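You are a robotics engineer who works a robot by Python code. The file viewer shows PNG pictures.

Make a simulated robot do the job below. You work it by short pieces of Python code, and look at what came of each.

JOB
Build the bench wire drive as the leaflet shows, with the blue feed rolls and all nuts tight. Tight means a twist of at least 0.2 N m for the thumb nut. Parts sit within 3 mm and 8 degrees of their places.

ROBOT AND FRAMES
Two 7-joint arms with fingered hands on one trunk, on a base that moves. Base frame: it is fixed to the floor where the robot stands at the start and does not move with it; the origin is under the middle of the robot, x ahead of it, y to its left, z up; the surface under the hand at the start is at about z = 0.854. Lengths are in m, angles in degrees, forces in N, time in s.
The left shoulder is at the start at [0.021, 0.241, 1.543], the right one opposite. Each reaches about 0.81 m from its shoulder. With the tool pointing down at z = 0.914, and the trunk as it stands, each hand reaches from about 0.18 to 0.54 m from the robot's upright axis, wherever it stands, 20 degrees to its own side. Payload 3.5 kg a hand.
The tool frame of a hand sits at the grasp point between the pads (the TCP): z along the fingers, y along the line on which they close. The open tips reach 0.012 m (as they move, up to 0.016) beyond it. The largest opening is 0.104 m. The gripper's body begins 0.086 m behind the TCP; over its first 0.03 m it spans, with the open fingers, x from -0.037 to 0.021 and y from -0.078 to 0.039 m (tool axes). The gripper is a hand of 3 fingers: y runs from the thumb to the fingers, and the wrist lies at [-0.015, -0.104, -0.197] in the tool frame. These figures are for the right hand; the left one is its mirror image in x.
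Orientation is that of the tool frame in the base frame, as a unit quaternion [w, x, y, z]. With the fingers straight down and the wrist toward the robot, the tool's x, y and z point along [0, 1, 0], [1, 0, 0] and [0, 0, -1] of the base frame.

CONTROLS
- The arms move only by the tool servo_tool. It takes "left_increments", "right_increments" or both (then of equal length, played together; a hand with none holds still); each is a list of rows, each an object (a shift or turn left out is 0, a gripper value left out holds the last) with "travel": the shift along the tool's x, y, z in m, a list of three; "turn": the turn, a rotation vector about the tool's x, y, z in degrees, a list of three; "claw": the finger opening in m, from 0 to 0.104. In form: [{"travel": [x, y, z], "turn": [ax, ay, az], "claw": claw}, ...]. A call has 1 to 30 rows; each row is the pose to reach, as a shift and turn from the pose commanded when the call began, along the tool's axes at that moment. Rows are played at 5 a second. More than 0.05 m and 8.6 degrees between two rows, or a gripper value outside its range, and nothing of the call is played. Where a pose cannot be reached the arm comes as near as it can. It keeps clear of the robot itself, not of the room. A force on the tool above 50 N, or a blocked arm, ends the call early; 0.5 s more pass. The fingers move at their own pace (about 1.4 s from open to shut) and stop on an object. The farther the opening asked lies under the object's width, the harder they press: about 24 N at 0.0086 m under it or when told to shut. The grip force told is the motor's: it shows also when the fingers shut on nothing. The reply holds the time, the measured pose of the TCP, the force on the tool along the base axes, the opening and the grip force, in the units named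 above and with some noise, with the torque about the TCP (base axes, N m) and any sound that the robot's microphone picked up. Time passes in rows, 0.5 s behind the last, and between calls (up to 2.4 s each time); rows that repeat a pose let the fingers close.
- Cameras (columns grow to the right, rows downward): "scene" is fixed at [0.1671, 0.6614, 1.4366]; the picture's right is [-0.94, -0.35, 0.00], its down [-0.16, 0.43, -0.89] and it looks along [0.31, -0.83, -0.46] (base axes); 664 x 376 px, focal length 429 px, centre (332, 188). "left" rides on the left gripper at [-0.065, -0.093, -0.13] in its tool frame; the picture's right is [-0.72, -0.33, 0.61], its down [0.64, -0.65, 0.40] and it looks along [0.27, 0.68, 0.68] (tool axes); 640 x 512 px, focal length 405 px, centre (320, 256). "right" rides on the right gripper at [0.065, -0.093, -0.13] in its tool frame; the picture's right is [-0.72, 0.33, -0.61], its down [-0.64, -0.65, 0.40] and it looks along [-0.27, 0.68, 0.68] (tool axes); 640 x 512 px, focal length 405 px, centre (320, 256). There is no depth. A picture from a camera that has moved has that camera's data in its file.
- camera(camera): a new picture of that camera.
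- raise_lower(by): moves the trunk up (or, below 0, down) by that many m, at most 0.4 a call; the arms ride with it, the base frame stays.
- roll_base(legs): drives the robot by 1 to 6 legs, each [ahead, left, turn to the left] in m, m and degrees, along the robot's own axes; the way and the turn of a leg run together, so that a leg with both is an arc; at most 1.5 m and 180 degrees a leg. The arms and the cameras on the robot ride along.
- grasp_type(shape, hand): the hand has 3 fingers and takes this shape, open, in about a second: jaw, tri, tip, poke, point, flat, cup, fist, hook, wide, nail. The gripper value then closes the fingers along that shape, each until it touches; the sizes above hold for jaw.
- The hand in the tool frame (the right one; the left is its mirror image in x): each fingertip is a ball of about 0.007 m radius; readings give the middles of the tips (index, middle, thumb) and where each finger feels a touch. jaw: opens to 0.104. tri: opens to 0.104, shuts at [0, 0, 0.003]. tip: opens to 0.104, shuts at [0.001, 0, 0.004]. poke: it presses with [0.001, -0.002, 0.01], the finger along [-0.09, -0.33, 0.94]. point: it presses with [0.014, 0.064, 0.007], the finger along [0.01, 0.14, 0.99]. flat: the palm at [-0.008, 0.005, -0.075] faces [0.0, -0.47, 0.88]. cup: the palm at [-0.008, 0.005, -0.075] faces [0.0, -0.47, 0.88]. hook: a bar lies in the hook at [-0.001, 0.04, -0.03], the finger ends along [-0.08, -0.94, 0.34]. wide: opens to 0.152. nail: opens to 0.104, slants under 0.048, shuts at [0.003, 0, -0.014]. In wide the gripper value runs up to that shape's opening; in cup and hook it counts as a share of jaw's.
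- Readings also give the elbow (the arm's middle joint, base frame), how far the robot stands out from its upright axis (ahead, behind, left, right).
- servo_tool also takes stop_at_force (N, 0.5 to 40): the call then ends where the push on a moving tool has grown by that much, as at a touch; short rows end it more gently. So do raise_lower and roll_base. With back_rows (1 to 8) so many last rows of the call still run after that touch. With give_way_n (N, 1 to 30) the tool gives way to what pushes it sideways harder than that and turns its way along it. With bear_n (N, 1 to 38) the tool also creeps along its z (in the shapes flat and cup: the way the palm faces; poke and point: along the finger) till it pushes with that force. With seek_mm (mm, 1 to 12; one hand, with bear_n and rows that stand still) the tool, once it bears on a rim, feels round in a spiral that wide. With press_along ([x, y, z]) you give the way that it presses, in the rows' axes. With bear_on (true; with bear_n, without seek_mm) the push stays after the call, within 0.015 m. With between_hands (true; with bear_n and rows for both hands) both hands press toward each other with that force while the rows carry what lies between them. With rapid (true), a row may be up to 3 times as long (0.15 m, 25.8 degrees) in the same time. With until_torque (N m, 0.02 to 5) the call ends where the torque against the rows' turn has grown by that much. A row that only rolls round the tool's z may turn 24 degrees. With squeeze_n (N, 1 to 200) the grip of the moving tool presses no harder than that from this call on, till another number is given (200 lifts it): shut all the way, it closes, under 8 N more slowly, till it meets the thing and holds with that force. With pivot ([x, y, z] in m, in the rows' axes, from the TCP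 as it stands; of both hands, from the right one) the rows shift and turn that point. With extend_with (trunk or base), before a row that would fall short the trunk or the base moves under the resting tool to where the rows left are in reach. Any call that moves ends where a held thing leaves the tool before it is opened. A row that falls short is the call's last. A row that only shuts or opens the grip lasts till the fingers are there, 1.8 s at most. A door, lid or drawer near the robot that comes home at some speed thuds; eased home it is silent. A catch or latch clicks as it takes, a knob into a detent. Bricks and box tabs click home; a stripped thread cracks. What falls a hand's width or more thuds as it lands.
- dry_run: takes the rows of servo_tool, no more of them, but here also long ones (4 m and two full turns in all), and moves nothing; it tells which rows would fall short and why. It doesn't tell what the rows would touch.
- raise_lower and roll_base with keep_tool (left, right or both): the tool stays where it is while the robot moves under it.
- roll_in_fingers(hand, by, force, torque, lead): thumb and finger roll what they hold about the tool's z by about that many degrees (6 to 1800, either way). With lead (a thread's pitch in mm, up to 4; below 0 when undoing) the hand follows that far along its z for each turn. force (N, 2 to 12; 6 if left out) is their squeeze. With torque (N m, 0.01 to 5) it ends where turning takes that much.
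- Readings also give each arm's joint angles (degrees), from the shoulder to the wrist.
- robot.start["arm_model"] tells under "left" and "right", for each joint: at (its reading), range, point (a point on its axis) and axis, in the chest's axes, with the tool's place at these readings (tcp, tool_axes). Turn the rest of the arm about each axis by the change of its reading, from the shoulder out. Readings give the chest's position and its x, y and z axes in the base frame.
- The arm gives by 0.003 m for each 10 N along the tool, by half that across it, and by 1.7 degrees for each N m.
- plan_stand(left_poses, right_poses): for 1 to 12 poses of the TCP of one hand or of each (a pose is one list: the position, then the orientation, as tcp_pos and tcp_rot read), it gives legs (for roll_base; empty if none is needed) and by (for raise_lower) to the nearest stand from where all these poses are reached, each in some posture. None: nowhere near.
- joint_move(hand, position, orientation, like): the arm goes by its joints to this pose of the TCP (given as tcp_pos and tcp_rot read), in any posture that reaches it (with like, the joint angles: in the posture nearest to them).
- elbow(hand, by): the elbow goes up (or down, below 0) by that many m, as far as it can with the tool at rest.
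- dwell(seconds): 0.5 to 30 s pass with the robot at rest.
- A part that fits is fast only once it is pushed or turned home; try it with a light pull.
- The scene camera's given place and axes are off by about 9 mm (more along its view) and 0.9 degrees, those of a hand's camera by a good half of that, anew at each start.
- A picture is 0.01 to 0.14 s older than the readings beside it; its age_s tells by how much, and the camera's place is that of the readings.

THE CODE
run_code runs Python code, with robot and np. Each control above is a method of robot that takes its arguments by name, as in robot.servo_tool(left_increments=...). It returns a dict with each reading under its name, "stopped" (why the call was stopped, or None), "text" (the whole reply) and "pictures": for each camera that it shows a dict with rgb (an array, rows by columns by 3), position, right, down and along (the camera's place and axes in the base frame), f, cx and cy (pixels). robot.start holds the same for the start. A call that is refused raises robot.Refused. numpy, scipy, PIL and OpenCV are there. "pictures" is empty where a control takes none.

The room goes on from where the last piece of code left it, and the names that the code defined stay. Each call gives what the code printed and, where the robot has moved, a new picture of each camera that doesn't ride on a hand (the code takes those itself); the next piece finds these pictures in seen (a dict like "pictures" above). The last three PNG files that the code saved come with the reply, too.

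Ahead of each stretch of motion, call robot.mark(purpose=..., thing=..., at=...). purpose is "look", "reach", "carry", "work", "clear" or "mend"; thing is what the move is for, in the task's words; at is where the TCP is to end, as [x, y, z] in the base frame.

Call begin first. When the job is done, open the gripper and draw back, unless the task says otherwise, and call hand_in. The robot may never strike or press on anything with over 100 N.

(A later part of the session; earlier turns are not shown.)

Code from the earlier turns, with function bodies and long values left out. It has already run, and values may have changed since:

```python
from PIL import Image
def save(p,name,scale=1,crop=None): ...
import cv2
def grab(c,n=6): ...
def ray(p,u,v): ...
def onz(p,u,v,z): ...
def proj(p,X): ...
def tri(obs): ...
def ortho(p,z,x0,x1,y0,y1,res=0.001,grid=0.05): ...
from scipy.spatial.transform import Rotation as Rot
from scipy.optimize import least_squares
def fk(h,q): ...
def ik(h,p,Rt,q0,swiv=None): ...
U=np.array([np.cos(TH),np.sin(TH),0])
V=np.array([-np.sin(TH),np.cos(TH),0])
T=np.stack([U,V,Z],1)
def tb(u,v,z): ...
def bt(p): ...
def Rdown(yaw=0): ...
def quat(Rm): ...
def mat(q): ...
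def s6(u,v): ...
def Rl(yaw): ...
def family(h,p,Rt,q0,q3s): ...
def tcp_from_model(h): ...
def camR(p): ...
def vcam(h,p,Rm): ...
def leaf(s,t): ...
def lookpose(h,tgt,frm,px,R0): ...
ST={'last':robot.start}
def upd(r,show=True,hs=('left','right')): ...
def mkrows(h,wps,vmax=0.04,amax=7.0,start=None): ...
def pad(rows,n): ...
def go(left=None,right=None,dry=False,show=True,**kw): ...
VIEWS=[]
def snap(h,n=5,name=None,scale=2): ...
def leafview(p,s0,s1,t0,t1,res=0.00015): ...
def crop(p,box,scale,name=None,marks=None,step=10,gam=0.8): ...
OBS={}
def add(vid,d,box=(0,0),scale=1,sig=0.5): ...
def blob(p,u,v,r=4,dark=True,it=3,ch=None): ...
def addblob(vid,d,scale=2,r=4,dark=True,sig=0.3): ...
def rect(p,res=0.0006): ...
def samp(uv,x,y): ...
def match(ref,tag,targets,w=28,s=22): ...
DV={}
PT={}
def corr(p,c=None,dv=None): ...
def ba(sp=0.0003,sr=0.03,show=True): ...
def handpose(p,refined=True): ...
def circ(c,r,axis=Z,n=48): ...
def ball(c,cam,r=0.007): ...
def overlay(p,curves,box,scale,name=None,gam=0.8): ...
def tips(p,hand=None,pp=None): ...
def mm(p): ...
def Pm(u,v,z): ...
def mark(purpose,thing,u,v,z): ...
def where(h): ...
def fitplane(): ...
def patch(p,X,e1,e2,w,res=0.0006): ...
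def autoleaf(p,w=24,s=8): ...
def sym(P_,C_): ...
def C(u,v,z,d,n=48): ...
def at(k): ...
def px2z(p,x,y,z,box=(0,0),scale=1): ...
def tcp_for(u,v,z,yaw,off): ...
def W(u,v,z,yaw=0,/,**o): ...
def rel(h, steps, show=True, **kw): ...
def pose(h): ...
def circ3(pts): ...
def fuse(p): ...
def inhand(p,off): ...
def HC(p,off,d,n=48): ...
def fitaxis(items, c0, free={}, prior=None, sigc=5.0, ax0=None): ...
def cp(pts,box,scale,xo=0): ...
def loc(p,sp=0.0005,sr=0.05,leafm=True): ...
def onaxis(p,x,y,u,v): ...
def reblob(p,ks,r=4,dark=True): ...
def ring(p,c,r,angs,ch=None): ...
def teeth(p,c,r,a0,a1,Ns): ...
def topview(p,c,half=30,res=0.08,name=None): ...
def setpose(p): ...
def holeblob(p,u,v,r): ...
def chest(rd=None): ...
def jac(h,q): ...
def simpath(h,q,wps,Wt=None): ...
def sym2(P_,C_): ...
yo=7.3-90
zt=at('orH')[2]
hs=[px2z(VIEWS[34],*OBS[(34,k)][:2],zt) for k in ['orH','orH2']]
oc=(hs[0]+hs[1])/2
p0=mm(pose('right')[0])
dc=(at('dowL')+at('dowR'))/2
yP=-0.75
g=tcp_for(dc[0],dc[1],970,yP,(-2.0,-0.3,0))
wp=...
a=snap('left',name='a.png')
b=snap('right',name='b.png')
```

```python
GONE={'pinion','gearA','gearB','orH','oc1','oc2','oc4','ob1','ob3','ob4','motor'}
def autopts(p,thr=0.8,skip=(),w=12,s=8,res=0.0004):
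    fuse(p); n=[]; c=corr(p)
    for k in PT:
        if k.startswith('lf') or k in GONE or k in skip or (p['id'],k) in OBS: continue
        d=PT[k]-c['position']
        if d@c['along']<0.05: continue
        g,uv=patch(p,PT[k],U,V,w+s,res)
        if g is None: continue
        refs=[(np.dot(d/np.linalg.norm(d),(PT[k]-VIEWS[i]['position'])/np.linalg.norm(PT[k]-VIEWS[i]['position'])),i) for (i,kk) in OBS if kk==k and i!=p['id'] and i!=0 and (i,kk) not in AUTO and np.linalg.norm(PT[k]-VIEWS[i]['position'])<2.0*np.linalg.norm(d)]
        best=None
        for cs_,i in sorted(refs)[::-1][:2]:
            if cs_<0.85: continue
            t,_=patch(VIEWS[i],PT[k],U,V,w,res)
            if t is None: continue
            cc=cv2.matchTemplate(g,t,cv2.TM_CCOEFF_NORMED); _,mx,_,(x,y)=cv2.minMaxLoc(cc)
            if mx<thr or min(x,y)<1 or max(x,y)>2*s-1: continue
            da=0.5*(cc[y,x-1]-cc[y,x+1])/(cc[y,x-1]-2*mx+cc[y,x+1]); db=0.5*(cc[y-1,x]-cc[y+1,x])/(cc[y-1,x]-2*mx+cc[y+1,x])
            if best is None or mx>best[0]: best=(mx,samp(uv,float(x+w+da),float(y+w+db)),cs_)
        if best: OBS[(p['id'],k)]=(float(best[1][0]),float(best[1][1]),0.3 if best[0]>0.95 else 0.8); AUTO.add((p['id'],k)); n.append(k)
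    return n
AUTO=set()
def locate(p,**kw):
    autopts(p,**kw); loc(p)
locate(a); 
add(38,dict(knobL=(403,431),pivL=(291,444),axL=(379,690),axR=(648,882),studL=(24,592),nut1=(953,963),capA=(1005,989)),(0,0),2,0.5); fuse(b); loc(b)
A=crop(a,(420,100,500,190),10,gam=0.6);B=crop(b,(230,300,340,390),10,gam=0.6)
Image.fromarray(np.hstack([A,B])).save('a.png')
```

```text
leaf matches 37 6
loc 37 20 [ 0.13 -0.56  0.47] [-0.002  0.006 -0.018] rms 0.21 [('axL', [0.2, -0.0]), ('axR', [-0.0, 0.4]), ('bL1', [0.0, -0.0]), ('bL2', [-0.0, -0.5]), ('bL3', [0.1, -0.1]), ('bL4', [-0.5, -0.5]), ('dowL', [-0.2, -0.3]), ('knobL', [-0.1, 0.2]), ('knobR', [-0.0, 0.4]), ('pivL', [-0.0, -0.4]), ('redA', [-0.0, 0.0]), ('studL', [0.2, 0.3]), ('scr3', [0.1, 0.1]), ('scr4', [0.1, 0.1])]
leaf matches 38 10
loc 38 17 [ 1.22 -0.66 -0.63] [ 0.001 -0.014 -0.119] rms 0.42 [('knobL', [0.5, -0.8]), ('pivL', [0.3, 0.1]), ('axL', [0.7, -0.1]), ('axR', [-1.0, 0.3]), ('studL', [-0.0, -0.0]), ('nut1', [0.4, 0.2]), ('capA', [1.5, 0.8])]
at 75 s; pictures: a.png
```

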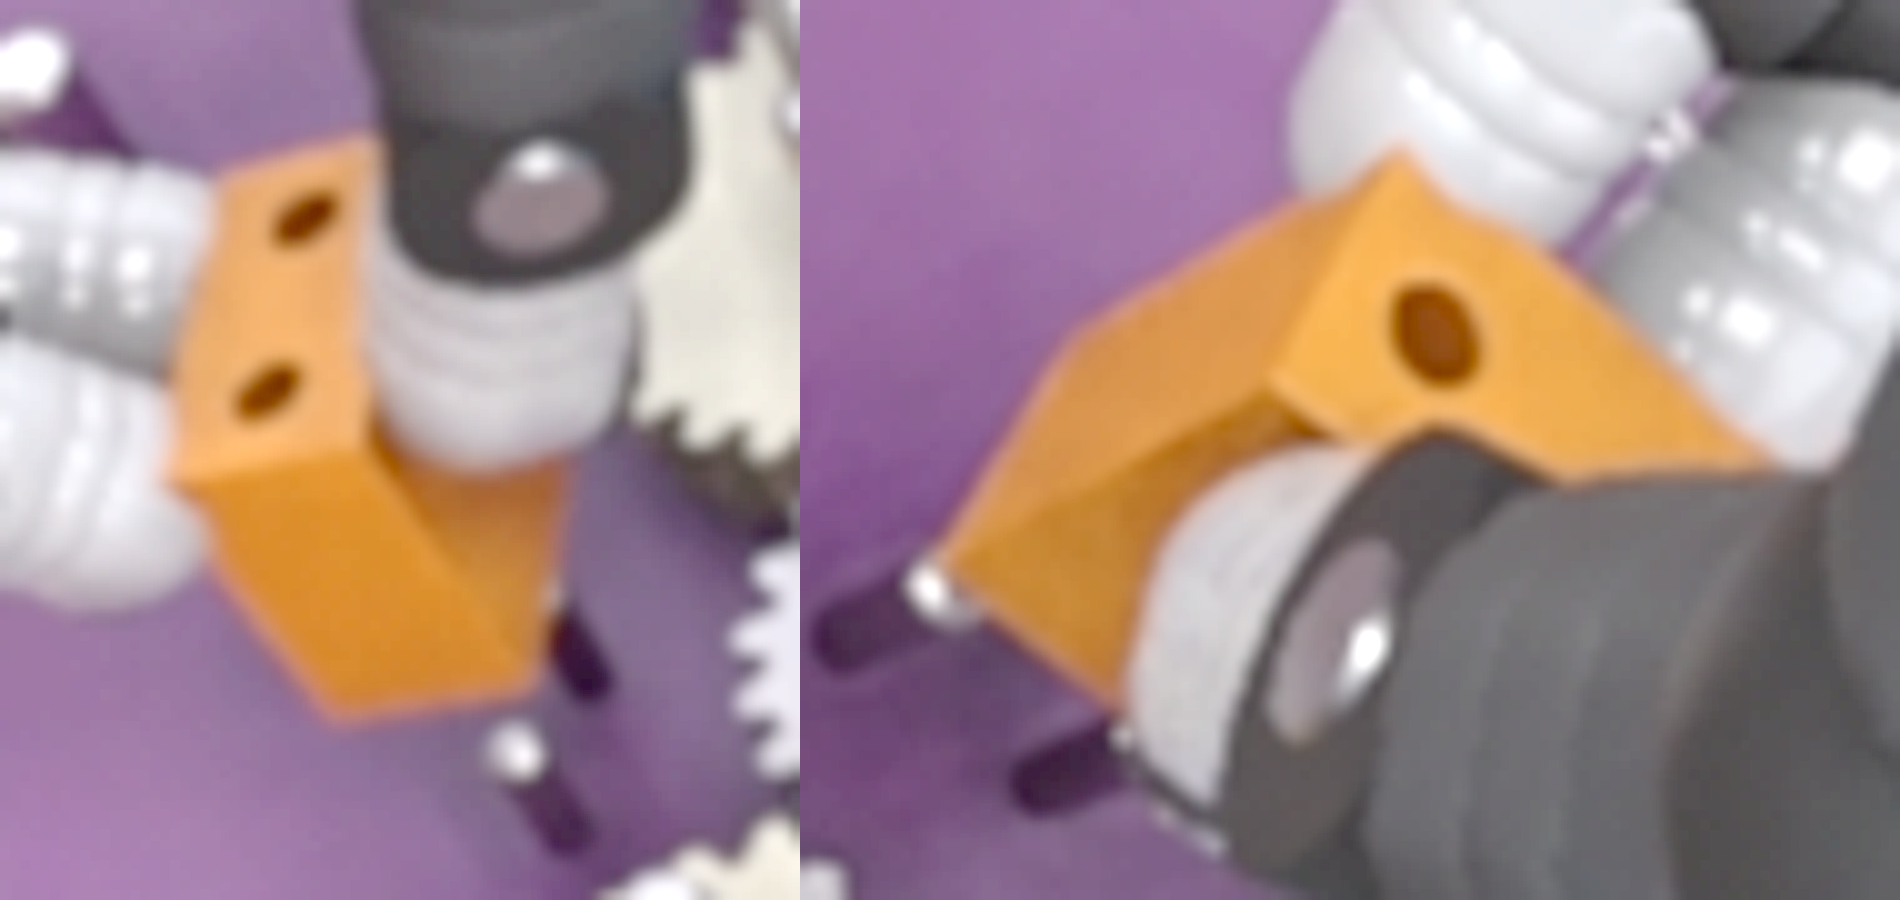

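```python
def fitrigid(obs,c0,R0=None,srot=10):
    # obs: (view,(x,y),model point mm); model axes = table axes at R0
    R0=np.eye(3) if R0 is None else R0
    def X(x,q): return (np.array(c0)+x[:3]+(Rot.from_rotvec(np.radians(x[3:])).as_matrix()@R0@np.array(q,float).T).T)
    def f(x): return np.r_[np.concatenate([(proj(corr(p),Pm(*X(x,q)))-px)/0.4 for p,px,q in obs]),x[:3]/10,x[3:]/srot]
    s=least_squares(f,np.zeros(6),loss='soft_l1'); sd=np.sqrt(np.diag(np.linalg.inv(s.jac.T@s.jac)))
    print('c',(c0+s.x[:3]).round(2),'rot',s.x[3:].round(2),'sd',sd.round(2),'res',(s.fun[:-6]*0.4).round(1))
    return lambda q:X(s.x,q), s.x
oa=[((268,391),(0,6.5,0)),((307,216),(0,-6.5,0)),((167,478),(7,11.8,0)),((372,460),(-7,11.8,0)),((218,180),(7,-11.8,0)),((335,725),(7,11.8,-27.3)),((536,688),(-7,11.8,-27.3))]
ob=[((1436,333),(0,6.5,0)),((1402,148),(7,11.8,0)),((1268,388),(-7,11.8,0)),((940,568),(-7,11.8,-27.3)),((1072,338),(7,11.8,-27.3))]
F,x=fitrigid([(a,cp([q],(420,100),10)[0],m_) for q,m_ in oa]+[(b,cp([q],(230,300),10,800)[0],m_) for q,m_ in ob],np.array([416.6,-72.5,973]))
print(F((0,6.5,-27.3)),F((0,-6.5,-27.3)),at('dowL'),at('dowR'),mm(handpose(b)[0]))
```

```text
c [417.12 -72.56 973.69] rot [-0.29  1.66 -2.96] sd [0.23 0.24 0.4  0.42 0.42 0.54] res [ 0.2  0.1 -0.   0.5 -1.6  0.8 -0.8 -1.9  0.1 -0.1 -0.3 -0.6  0.1 -0.2 -0.4  0.8  0.3 -0.8 -0.   0.3 -0.8  0.5  0.2 -0.2]
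[416.6611 -66.1871 946.3605] [415.9904 -79.1696 946.4353] [416.7262 -65.8978 932.6681] [416.5672 -79.1154 932.6481] [417.2 -70.3 972.8]
at 75 s; pictures: none, as the robot has not moved
```

```python
def fixrows(h,steps,rot=(0,0,0),piv=None,ramp=2):
    # steps: shifts (mm, table axes) of the pivot point; rot: degrees about table axes, reached over the first rows
    p0,R0=pose(h); pv=p0 if piv is None else Pm(*piv); rows=[]
    for i,s in enumerate(steps):
        f=min(1,(i+1)/ramp); Rw=Rot.from_rotvec(T@np.radians(rot)*f).as_matrix()
        p=pv+T@(np.array(s[:3])/1000)+Rw@(p0-pv)
        row={'travel':(R0.T@(p-p0)).round(5).tolist(),'turn':np.degrees(Rot.from_matrix(R0.T@Rw@R0).as_rotvec()).round(3).tolist()}
        if len(s)>3: row['claw']=float(s[3])
        rows.append(row)
    return rows
def fix(h,steps,rot=(0,0,0),piv=None,ramp=2,show=True,**kw):
    return upd(robot.servo_tool(**{h+'_increments':fixrows(h,steps,rot,piv,ramp)},**kw),show,[h])
setpose(b); mark('work','orange guide block onto its dowels',417,-70,948)
r=fix('right',[(0.3,0.2,-d) for d in [3,6,9,11,13,15,17,19,21,23,25,27]],rot=(0.3,-1.66,2.2),piv=(416.3,-72.7,946.4),stop_at_force=5)
where('right'); a=snap('left'); b=snap('right')
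Image.fromarray(np.hstack([crop(a,(430,110,510,200),10,gam=0.6),crop(b,(230,300,340,390),10,gam=0.6)])).save('a.png')
```

```text
t 78.2 stopped: None
  right [ 0.4166 -0.0707  0.9466] yaw 1.7 z [ 0.032  0.008 -0.999] F [ 1.  -0.8  3.5] M [0.04, -0.03, -0.02] open 0.0105 grip 11.8 q [19.3, 15.4, -47.2, 112.6, -5.3, -85.6, 48.1] elb [ 0.14  -0.299  1.064]
  extra {'right_touch': [[0.006, 0.0076, 0.0042], [-0.011, 0.0055, 0.0032], [0.0001, -0.0075, 0.0028]], "right joints allow a turn about the tool's z of": [50.0, -220.0]}
right at [416.3 -70.  946.5] yaw 1.66 z [ 0.0316  0.0076 -0.9995] tips [[6.5, 11.4, 3.8], [-9.6, 10.6, 3.9], [0.6, -12.7, 2.8]]
view 39 left
view 40 right
at 78 s; pictures: scene, a.png
```

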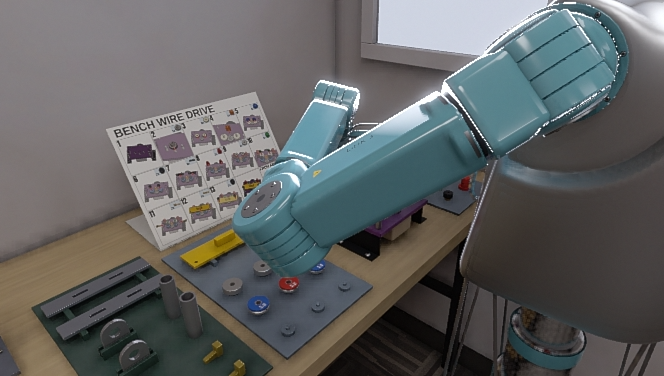

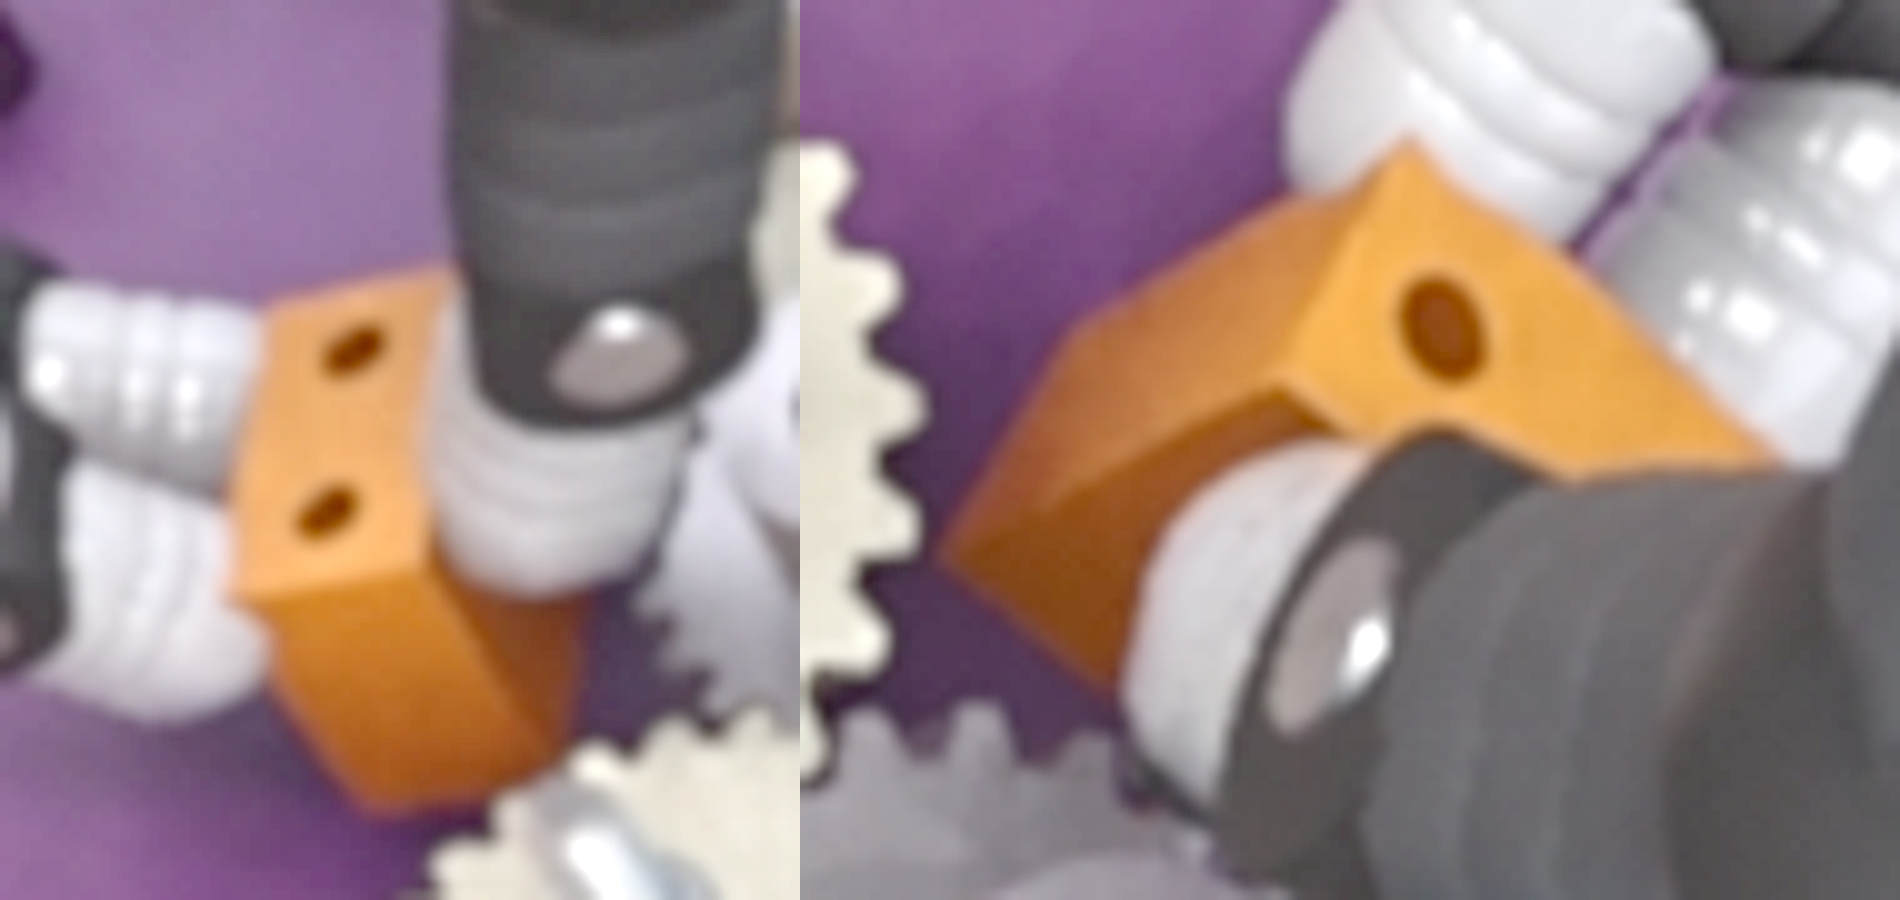

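```python
r=rel('right',[(0,0,0)]*7,bear_n=18,squeeze_n=22); where('right')
Fz=r['right_mean force'][2]
r=rel('right',[(0,0,Fz/2*0.5),(0,0,Fz/2)]+[(0,0,Fz/2+2.5)]*3); where('right')
a=snap('left'); locate(a); print(onaxis(a,*blob(a,430+32.7,110+50.8,4),*at('dowL')[:2]))
crop(a,(430,110,510,200),10,'a.png',gam=0.6);
```

```text
t 79.8 stopped: None
  right [ 0.4174 -0.0698  0.9445] yaw 1.7 z [ 0.039  0.012 -0.999] F [-3.1 -1.6 19. ] M [0.0, 0.06, 0.03] open 0.0094 grip 22.3 q [19.0, 15.4, -47.2, 112.2, -5.7, -84.6, 48.3] elb [ 0.14  -0.302  1.063]
  extra {'left_mean force': [0.08, 0.19, -0.11], 'right_mean force': [-2.72, -0.52, 14.99], 'right_touch': [[0.0056, 0.007, 0.0033], [-0.0116, 0.0063, 0.0033], [0.0004, -0.0072, 0.0026]], "right joints allow a turn about the tool's z of": [50.0, -220.0]}
right at [416.7 -69.5 944.3] yaw 1.61 z [ 0.0385  0.0116 -0.9992] tips [[6.5, 11.4, 3.8], [-11.0, 10.9, 3.6], [1.3, -11.8, 2.4]]
t 80.9 stopped: None
  right [ 0.4171 -0.0707  0.9462] yaw 1.7 z [ 0.026  0.007 -1.   ] F [-0.6  0.4  0.2] M [-0.01, 0.0, -0.03] open 0.0089 grip 21.8 q [19.2, 15.2, -47.1, 112.5, -5.3, -85.7, 47.9] elb [ 0.137 -0.3    1.065]
  extra {'left_mean force': [0.08, -0.41, -0.27], 'right_mean force': [-0.11, -0.07, 1.14], 'right_touch': [[0.0054, 0.0068, 0.004], [-0.0113, 0.0068, 0.0026], [0.0002, -0.0065, 0.0027]], "right joints allow a turn about the tool's z of": [50.0, -220.0]}
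right at [416.5 -69.9 946.1] yaw 1.64 z [ 0.0276  0.0065 -0.9996] tips [[6.5, 11.4, 3.8], [-11.0, 10.9, 3.6], [1.3, -11.8, 2.4]]
view 41 left
leaf matches 41 6
loc 41 20 [-0.46  0.2   0.23] [-0.006 -0.012 -0.005] rms 0.18 [('axL', [-0.2, 0.3]), ('bL1', [-0.1, -0.3]), ('bL2', [-0.1, -0.4]), ('bL3', [0.1, 0.0]), ('bL4', [-0.5, -0.4]), ('knobL', [-0.3, 0.1]), ('knobR', [0.1, 0.3]), ('pivL', [0.0, -0.1]), ('redA', [-0.1, 0.1]), ('studL', [0.1, 0.3]), ('scr3', [0.0, -0.0]), ('scr4', [-0.0, 0.2]), ('tubeA', [-0.1, -0.0]), ('tubeB', [0.1, -0.1])]
(np.float64(949.23), array([ 0.13, -0.09]))
at 81 s; pictures: scene, a.png
```

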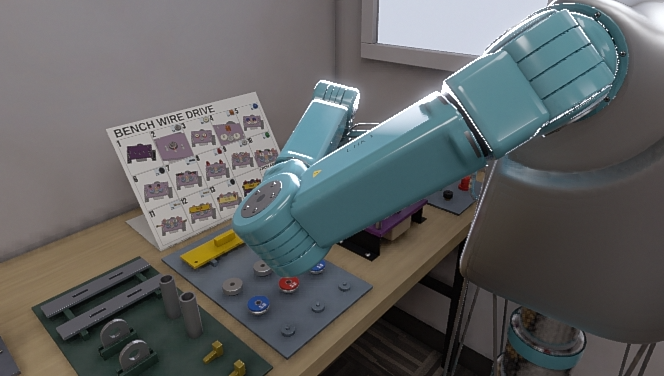

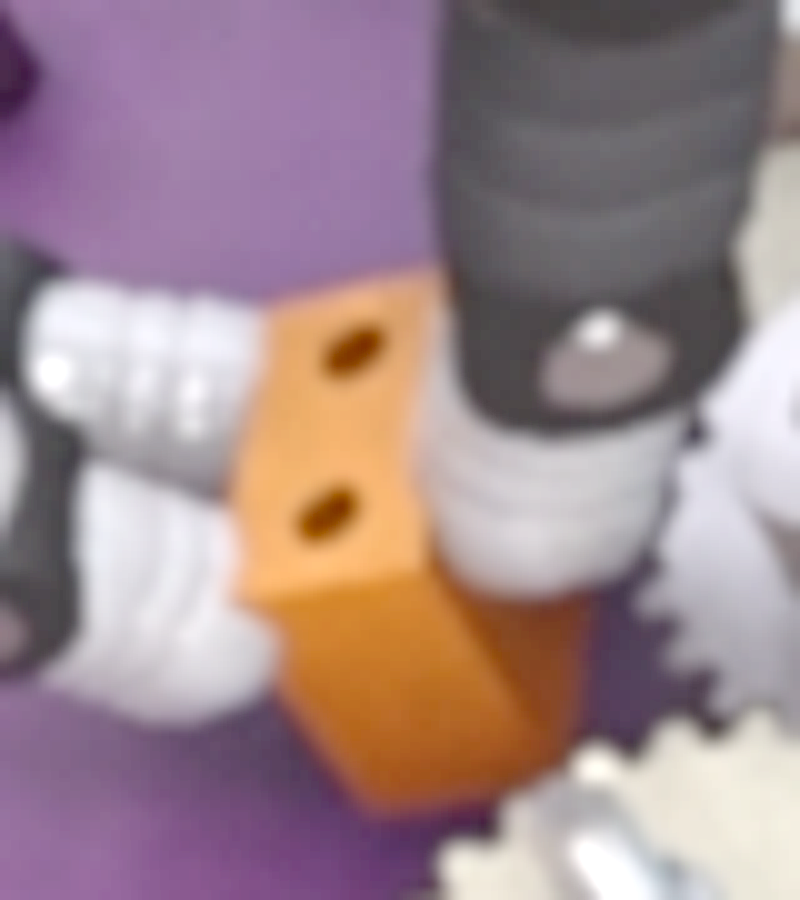

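```python
r=rel('right',[(0,0,1.2)]+[(0,0,2.5)]*3); where('right')
a=snap('left'); locate(a); print(onaxis(a,*blob(a,430+32.4,110+50.2,4),*at('dowL')[:2]))
```

```text
t 81.8 stopped: None
  right [ 0.4177 -0.0703  0.9492] yaw 1.7 z [ 0.026  0.007 -1.   ] F [-0.4 -0.4 -0.4] M [0.01, 0.01, 0.01] open 0.0089 grip 22.3 q [19.4, 15.2, -47.0, 112.8, -5.2, -86.1, 47.7] elb [ 0.137 -0.3    1.065]
  extra {'left_mean force': [0.24, -0.29, 0.47], 'right_mean force': [0.34, -0.01, -0.19], 'right_touch': [[0.0059, 0.0068, 0.0037], [-0.0102, 0.006, 0.003], [0.0005, -0.0076, 0.0026]], "right joints allow a turn about the tool's z of": [50.0, -220.0]}
right at [416.8 -70.  948.5] yaw 1.64 z [ 0.0272  0.0071 -0.9996] tips [[6.5, 11.4, 3.8], [-11.0, 10.9, 3.6], [1.3, -11.8, 2.4]]
view 42 left
leaf matches 42 6
loc 42 20 [-0.53  0.22  0.25] [-0.004 -0.005 -0.011] rms 0.20 [('axL', [-0.0, 0.0]), ('bL1', [-0.1, -0.2]), ('bL2', [-0.1, -0.6]), ('bL3', [0.2, 0.1]), ('bL4', [-0.5, -0.6]), ('knobL', [-0.2, 0.3]), ('knobR', [-0.0, 0.3]), ('pivL', [-0.1, -0.4]), ('redA', [-0.1, 0.0]), ('studL', [0.1, 0.3]), ('scr3', [0.1, -0.0]), ('scr4', [0.0, 0.1]), ('tubeA', [-0.1, -0.0]), ('tubeB', [0.1, -0.1])]
(np.float64(951.18), array([ 0.22, -0.15]))
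at 82 s; pictures: scene
```

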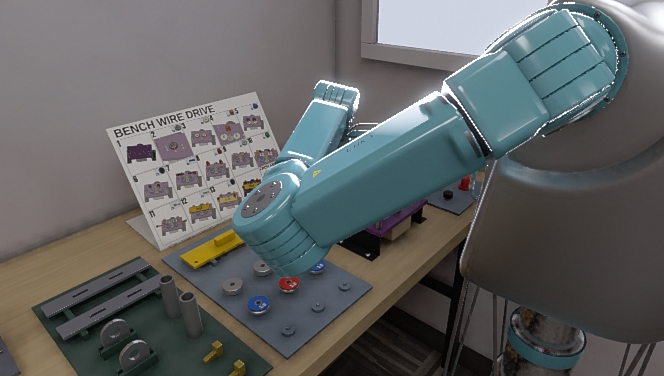

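```python
mark('clear','orange guide block',420,-200,1048)
r=rel('right',[(0,0,-2.8),(0,0,-2.8),(0.8,0,-2.8,0.018),(0.8,0,0),(0.8,0,8),(0.8,0,25)],show=False)
u,v,z=at('blueA'); yb=-20; g=tcp_for(u,v,878.5,yb,(1.0,0,0))
mark('reach','blue feed roll',*g)
r=go(right=[W(420,-90,1015,8,claw=0.042),W(422,-205,1048,45,v=0.03)],left=[W(424,140,985,-30),W(g[0],g[1],925,yb,v=0.03),W(g[0],g[1],905,yb,v=0.008)])
where('left'); a=snap('left',name='a.png'); b=snap('right',name='b.png'); locate(a); locate(b)
```

```text
t 86.2 stopped: None
  left [0.4248 0.1568 0.9044] yaw -19.9 z [ 0.001  0.007 -1.   ] F [0.  0.2 0. ] M [-0.02, 0.01, -0.01] open 0.0559 grip 0.1 q [29.0, 41.3, -58.4, 109.3, 19.3, -59.2, 42.5] elb [0.156 0.423 1.131]
  right [ 0.4217 -0.2049  1.0489] yaw 45.0 z [-0.001  0.004 -1.   ] F [ 0.4 -0.4  0.7] M [0.0, 0.0, 0.03] open 0.0406 grip 0.1 q [25.2, 43.8, -23.3, 119.7, 57.5, -77.6, -4.1] elb [ 0.147 -0.44   1.144]
  extra {"left joints allow a turn about the tool's z of": [200.0, -100.0], "right joints allow a turn about the tool's z of": [70.0, -190.0]}
left at [425.6 156.4 904.9] yaw -19.95 z [ 0.0025  0.0074 -1.    ] tips [[-5.9, 34.5, 3.1], [10.9, 34.3, 4.4], [0.1, -35.7, 2.9]]
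view 43 left
view 44 right
leaf matches 43 22
loc 43 26 [ 0.29 -0.41 -0.11] [-0.089  0.068 -0.014] rms 0.08 [('blueA', [0.0, -0.1]), ('gholeL', [-0.1, -0.2]), ('grayB', [-0.1, 0.2]), ('scr4', [0.0, -0.2])]
leaf matches 44 57
loc 44 78 [1.23 0.02 0.02] [0.068 0.005 0.022] rms 0.41 [('armApin', [-0.1, 0.1]), ('axL', [-3.0, 3.8]), ('bL2', [-0.3, 0.3]), ('bL3', [0.0, -0.5]), ('bL4', [0.1, 0.2]), ('bR1', [-0.1, -0.3]), ('bR2', [0.1, -0.1]), ('bR3', [0.0, 0.4]), ('bR4', [0.3, -0.2]), ('blueA', [0.0, 0.1]), ('gholeR', [0.1, -0.1]), ('knobL', [-0.4, 0.2]), ('knobR', [0.1, -0.2]), ('pivL', [-0.3, -0.2]), ('pivR', [0.0, 0.2]), ('redA', [0.1, 0.0]), ('scr1', [0.1, 0.3]), ('scr2', [0.2, -0.2]), ('studL', [-0.1, 0.0]), ('studR', [0.2, -0.1]), ('tubeA', [-0.5, 0.2])]
at 86 s; pictures: scene, a.png, b.png
```

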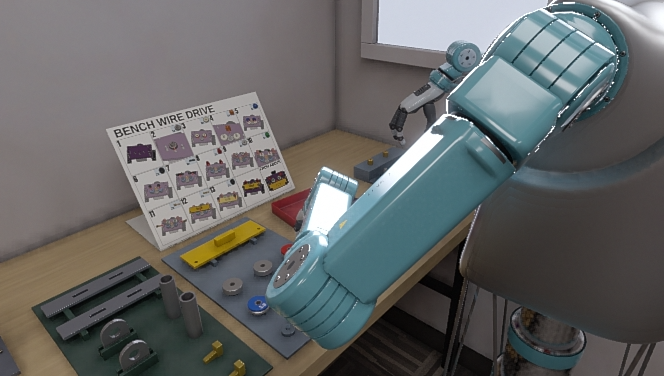

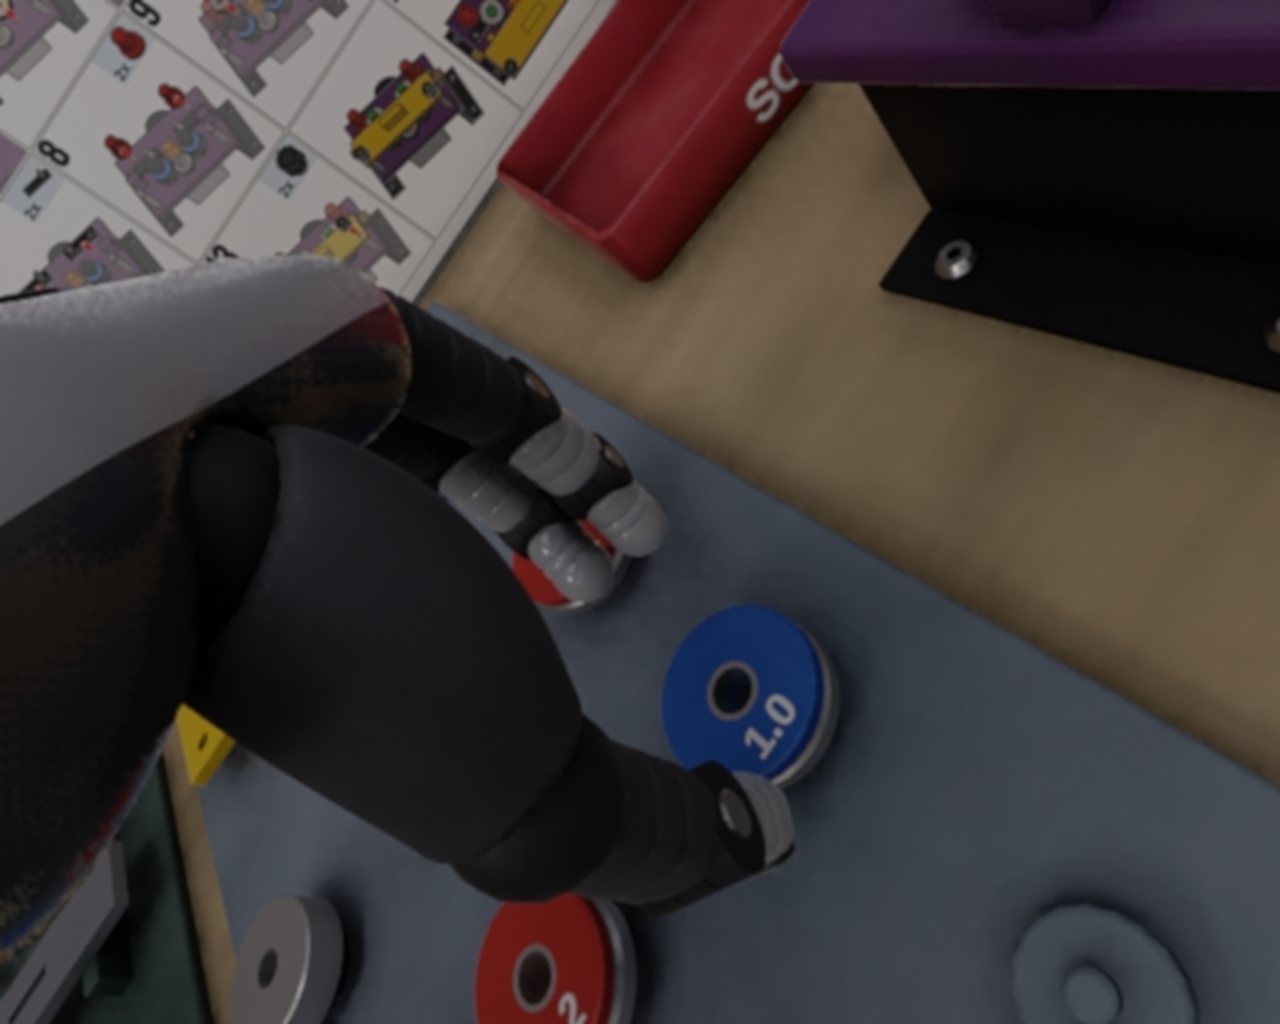

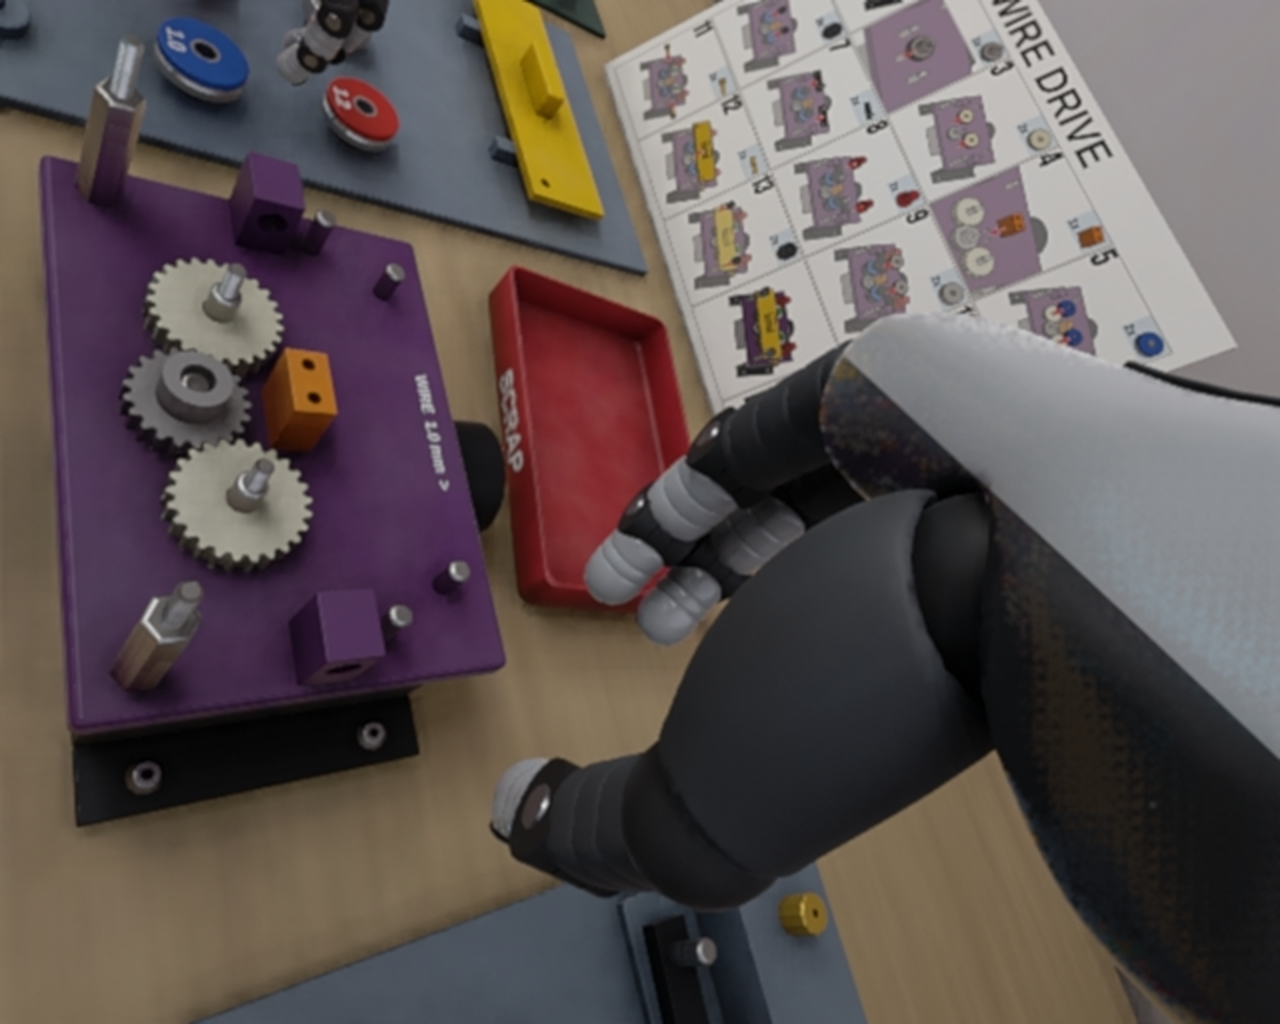

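```python
setpose(a); GONE|={'blueA','dowL','dowR','axL','axR'}
r=go(left=[W(g[0],g[1],890,yb,v=0.008),W(*g,yb,v=0.006),W(*g,yb,n=1),W(*g,yb,claw=0.0,n=3)],squeeze_n=12)
where('left'); print(g,circ3(r['left_touch']))
assert len(r['left_touch'])==3 and 0.026<r['left_opening']<0.04
p0=mm(pose('left')[0]); t_=at('axR'); y1=-20; g=tcp_for(t_[0],t_[1],976,y1,(0.5,-0.3,0))
mark('carry','blue feed roll onto the right axle',g[0],g[1],943)
wp=[W(p0[0],p0[1],895,yb,v=0.008),W(424,135,950,yb),W(418,60,1005,yb),W(405,-50,1005,y1),W(g[0],g[1],992,y1,v=0.03),W(*g,y1,v=0.008)]
r=go(left=wp); where('left'); print(g,circ3(r['left_touch']))
a=snap('left',name='a.png'); b=snap('right',name='b.png'); locate(a); locate(b)
```

```text
t 89.1 stopped: None
  left [0.4254 0.1545 0.8787] yaw -20.0 z [ 0.    -0.006 -1.   ] F [ 0.  -0.3 -1.6] M [-0.02, 0.03, 0.01] open 0.0305 grip 11.2 q [27.1, 39.9, -58.8, 104.9, 17.4, -54.7, 42.4] elb [0.154 0.413 1.127]
  extra {'left_mean force': [0.14, -0.04, -0.03], 'left_touch': [[-0.0052, 0.0172, 0.0039], [0.0091, 0.0168, 0.0039], [0.001, -0.0201, 0.0028]], 'right_mean force': [-0.04, 0.07, 0.09], "left joints allow a turn about the tool's z of": [190.0, -110.0]}
left at [426.1 154.7 879.4] yaw -19.95 z [ 0.0009 -0.0051 -1.    ] tips [[-7.6, 20.9, 3.6], [12.1, 21.9, 4.2], [0.0, -24.5, 2.2]]
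[424.6 155.2 878.5] (array([ 1.45, -0.86]), np.float64(19.25))
t 92.7 stopped: None
  left [ 0.3931 -0.1087  0.976 ] yaw -20.3 z [-0.003 -0.003 -1.   ] F [ 0.6 -0.5 -1. ] M [0.02, 0.03, -0.07] open 0.0299 grip 12.8 q [41.1, -1.3, -70.7, 95.2, 6.8, -86.1, 54.8] elb [0.23  0.208 1.115]
  extra {'left_touch': [[-0.0043, 0.017, 0.0045], [0.009, 0.0178, 0.004], [-0.0001, -0.0201, 0.0027]], "left joints allow a turn about the tool's z of": [130.0, -30.0]}
left at [ 393.8 -108.5  976.1] yaw -20.34 z [-0.0022 -0.0019 -1.    ] tips [[-7.6, 20.9, 3.6], [12.1, 21.9, 4.2], [0.0, -24.5, 2.2]]
[ 395.9 -108.9  976. ] (array([ 3.45, -0.91]), np.float64(19.52))
view 45 left
view 46 right
leaf matches 45 0
loc 45 15 [-0.15  0.23  0.66] [ 0.011  0.025 -0.025] rms 0.79 [('armApin', [-0.1, -0.0]), ('bR1', [1.4, -1.1]), ('bR3', [-0.7, 2.3]), ('bR4', [-0.8, 2.1]), ('gholeR', [0.0, 0.0]), ('knobL', [-0.0, 0.3]), ('knobR', [-0.1, 0.1]), ('nut1', [0.1, 0.0]), ('pivL', [0.3, -0.2]), ('pivR', [-0.0, 0.0]), ('studR', [-1.5, -1.5]), ('armAhole', [-0.3, 0.1]), ('nut2', [0.1, -0.0]), ('tubeA', [0.0, -0.2]), ('blk2', [0.0, -0.1])]
leaf matches 46 57
loc 46 70 [ 1.09 -0.13  0.07] [ 0.053 -0.009  0.021] rms 0.16 [('armApin', [-0.0, 0.2]), ('bR1', [-0.2, -0.1]), ('bR2', [0.4, -0.3]), ('bR3', [0.2, -0.2]), ('bR4', [-0.3, 0.0]), ('gholeR', [-0.1, 0.0]), ('knobR', [-0.5, 0.1]), ('pivR', [-0.3, -0.2]), ('scr1', [0.2, 0.3]), ('scr2', [0.1, -0.2]), ('studL', [1.2, 0.1]), ('studR', [0.3, 0.2]), ('tubeA', [-0.5, 0.2])]
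at 93 s; pictures: scene, a.png, b.png
```

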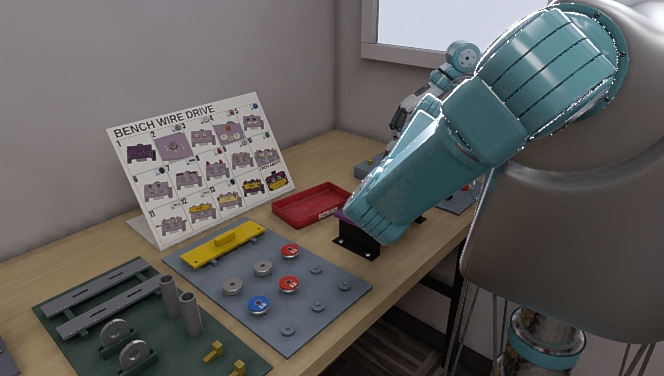

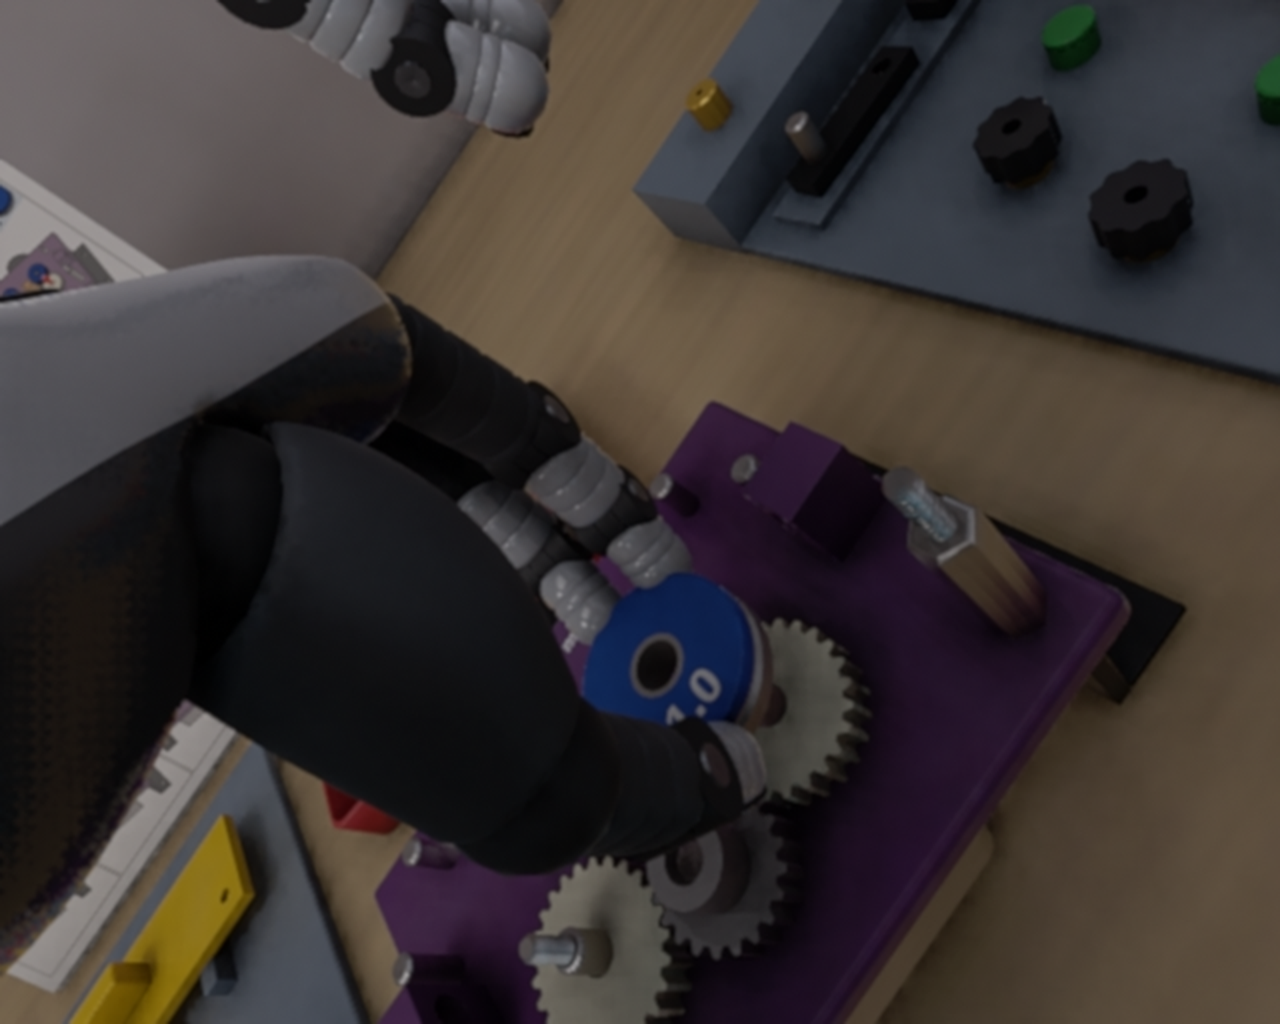

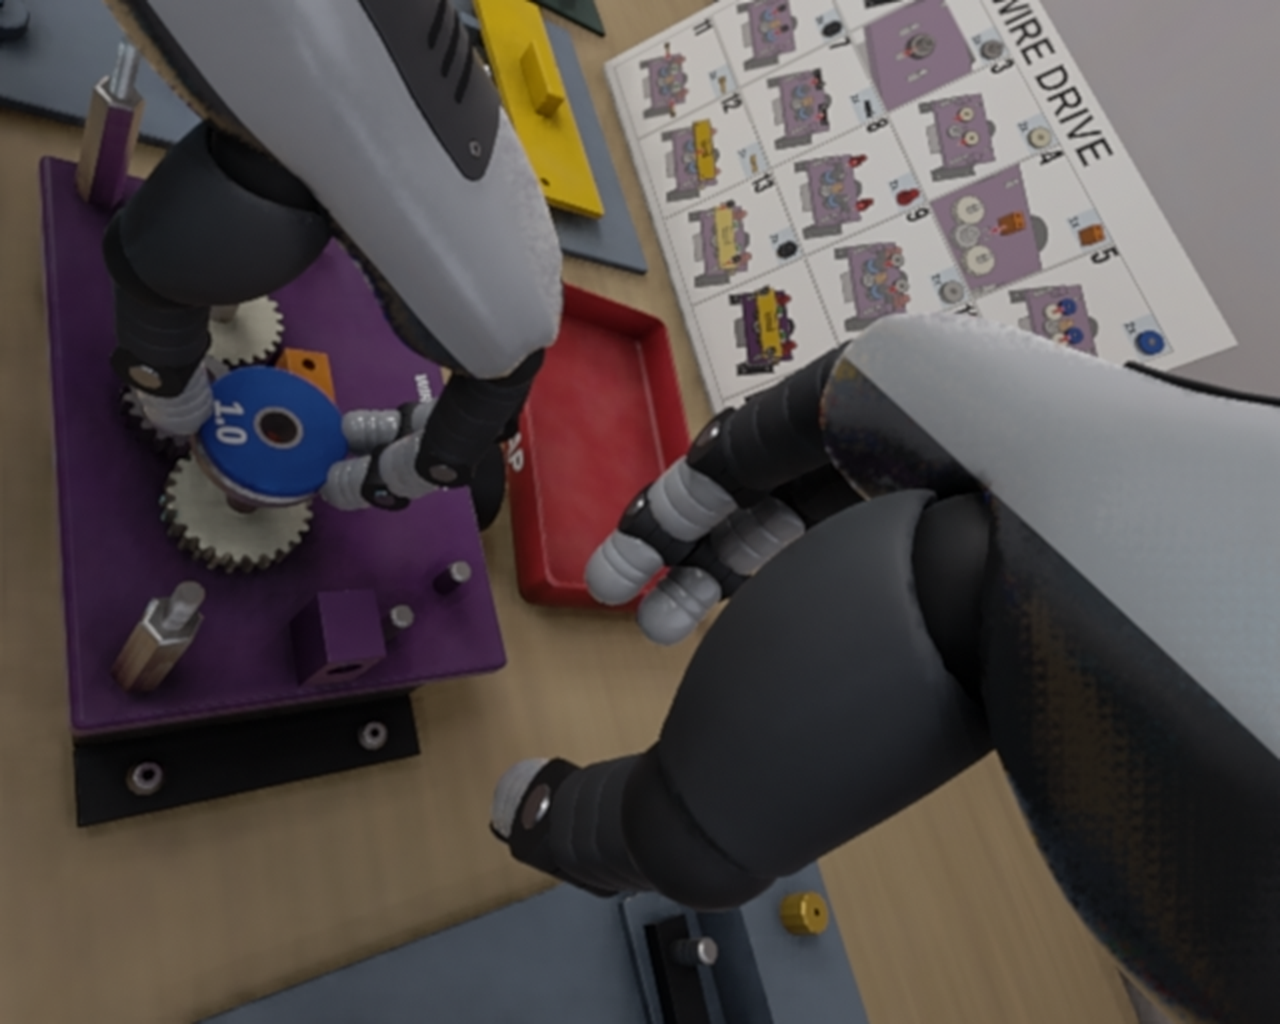

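```python
def stereo(a,pa,ra,b,pb,rb,hv):
    ha=holeblob(a,pa[0]/2,pa[1]/2,ra); hb=holeblob(b,pb[0]/2,pb[1]/2,rb)
    X,e=tri([(corr(a),*ha),(corr(b),*hb)]); t,Rm=handpose(hv); print('bore',mm(X),e,'in hand',(Rm.T@(X-t)*1000).round(2),'shift px',np.round(np.array(ha)-np.array(pa)/2,1),np.round(np.array(hb)-np.array(pb)/2,1)); return bt(X)*1000
c=stereo(a,(656,665),14,b,(279,428),10,a); t_=at('axR'); d=t_-c; print(d)
cs=[C(*c,10),C(*c,40),(C(c[0],c[1],c[2]-12,40),3)]
Image.fromarray(np.hstack([overlay(a,cs,(280,270,400,390),7),overlay(b,cs,(80,160,200,280),7)])).save('a.png')
assert np.hypot(*d[:2])<4
mark('work','blue feed roll onto the right axle',396,-109,944); H=c[2]-944.6
r=rel('left',[(d[0]*.6,d[1]*.6,-3),(d[0],d[1],-6)]+[(d[0],d[1],-x) for x in np.linspace(9,H+4,8)],stop_at_force=4)
where('left'); b=snap('right'); locate(b)
overlay(b,[C(t_[0],t_[1],944.6,40),(C(t_[0],t_[1],932.6,40),3)],(50,180,200,320),7,'b.png');
```

```text
bore [ 393.5 -106.6  976.5] [array([ 0.2, -0. ]), array([ 0.1, -0.1])] in hand [ 1.3  -1.25 -0.86] shift px [0.5 0.4] [-0.3 -0.3]
[  2.2153  -1.6706 -21.3473]
t 95.5 stopped: stopped in row 10 (left hand): the force on the tool changed by as much as was asked; the commanded pose now lies on the row's line, as far along as the tool got
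  left [ 0.3961 -0.1121  0.9417] yaw -20.3 z [-0.003 -0.003 -1.   ] F [ 0.1 -0.4  0.9] M [0.0, 0.01, 0.0] open 0.0314 grip 12.4 q [39.0, -1.5, -71.9, 90.0, 4.6, -80.4, 55.4] elb [0.22  0.204 1.106]
  extra {'left_touch': [[-0.0043, 0.0174, 0.0043], [0.0092, 0.0171, 0.0026], [-0.0003, -0.021, 0.0033]], "left joints allow a turn about the tool's z of": [120.0, -20.0], 'stopped in row 10 (left hand)': "the force on the tool changed by as much as was asked; the commanded pose now lies on the row's line, as far along as the tool got"}
left at [ 396.7 -111.1  941.9] yaw -20.32 z [-0.0024 -0.0024 -1.    ] tips [[-5.8, 21.6, 4.2], [10.9, 20.9, 3.0], [0.9, -25.6, 3.8]]
view 47 right
leaf matches 47 57
loc 47 68 [ 0.92 -0.02  0.03] [0.059 0.003 0.024] rms 0.11 [('armApin', [0.0, 0.1]), ('bR2', [-0.2, 0.0]), ('bR3', [0.1, -0.1]), ('bR4', [0.0, -0.1]), ('gholeR', [0.1, -0.1]), ('knobR', [-0.2, 0.3]), ('pivR', [0.0, -0.4]), ('scr1', [0.3, 0.2]), ('scr2', [0.1, -0.0]), ('studR', [0.5, -0.3]), ('tubeA', [-0.4, 0.2])]
at 96 s; pictures: scene, a.png, b.png
```

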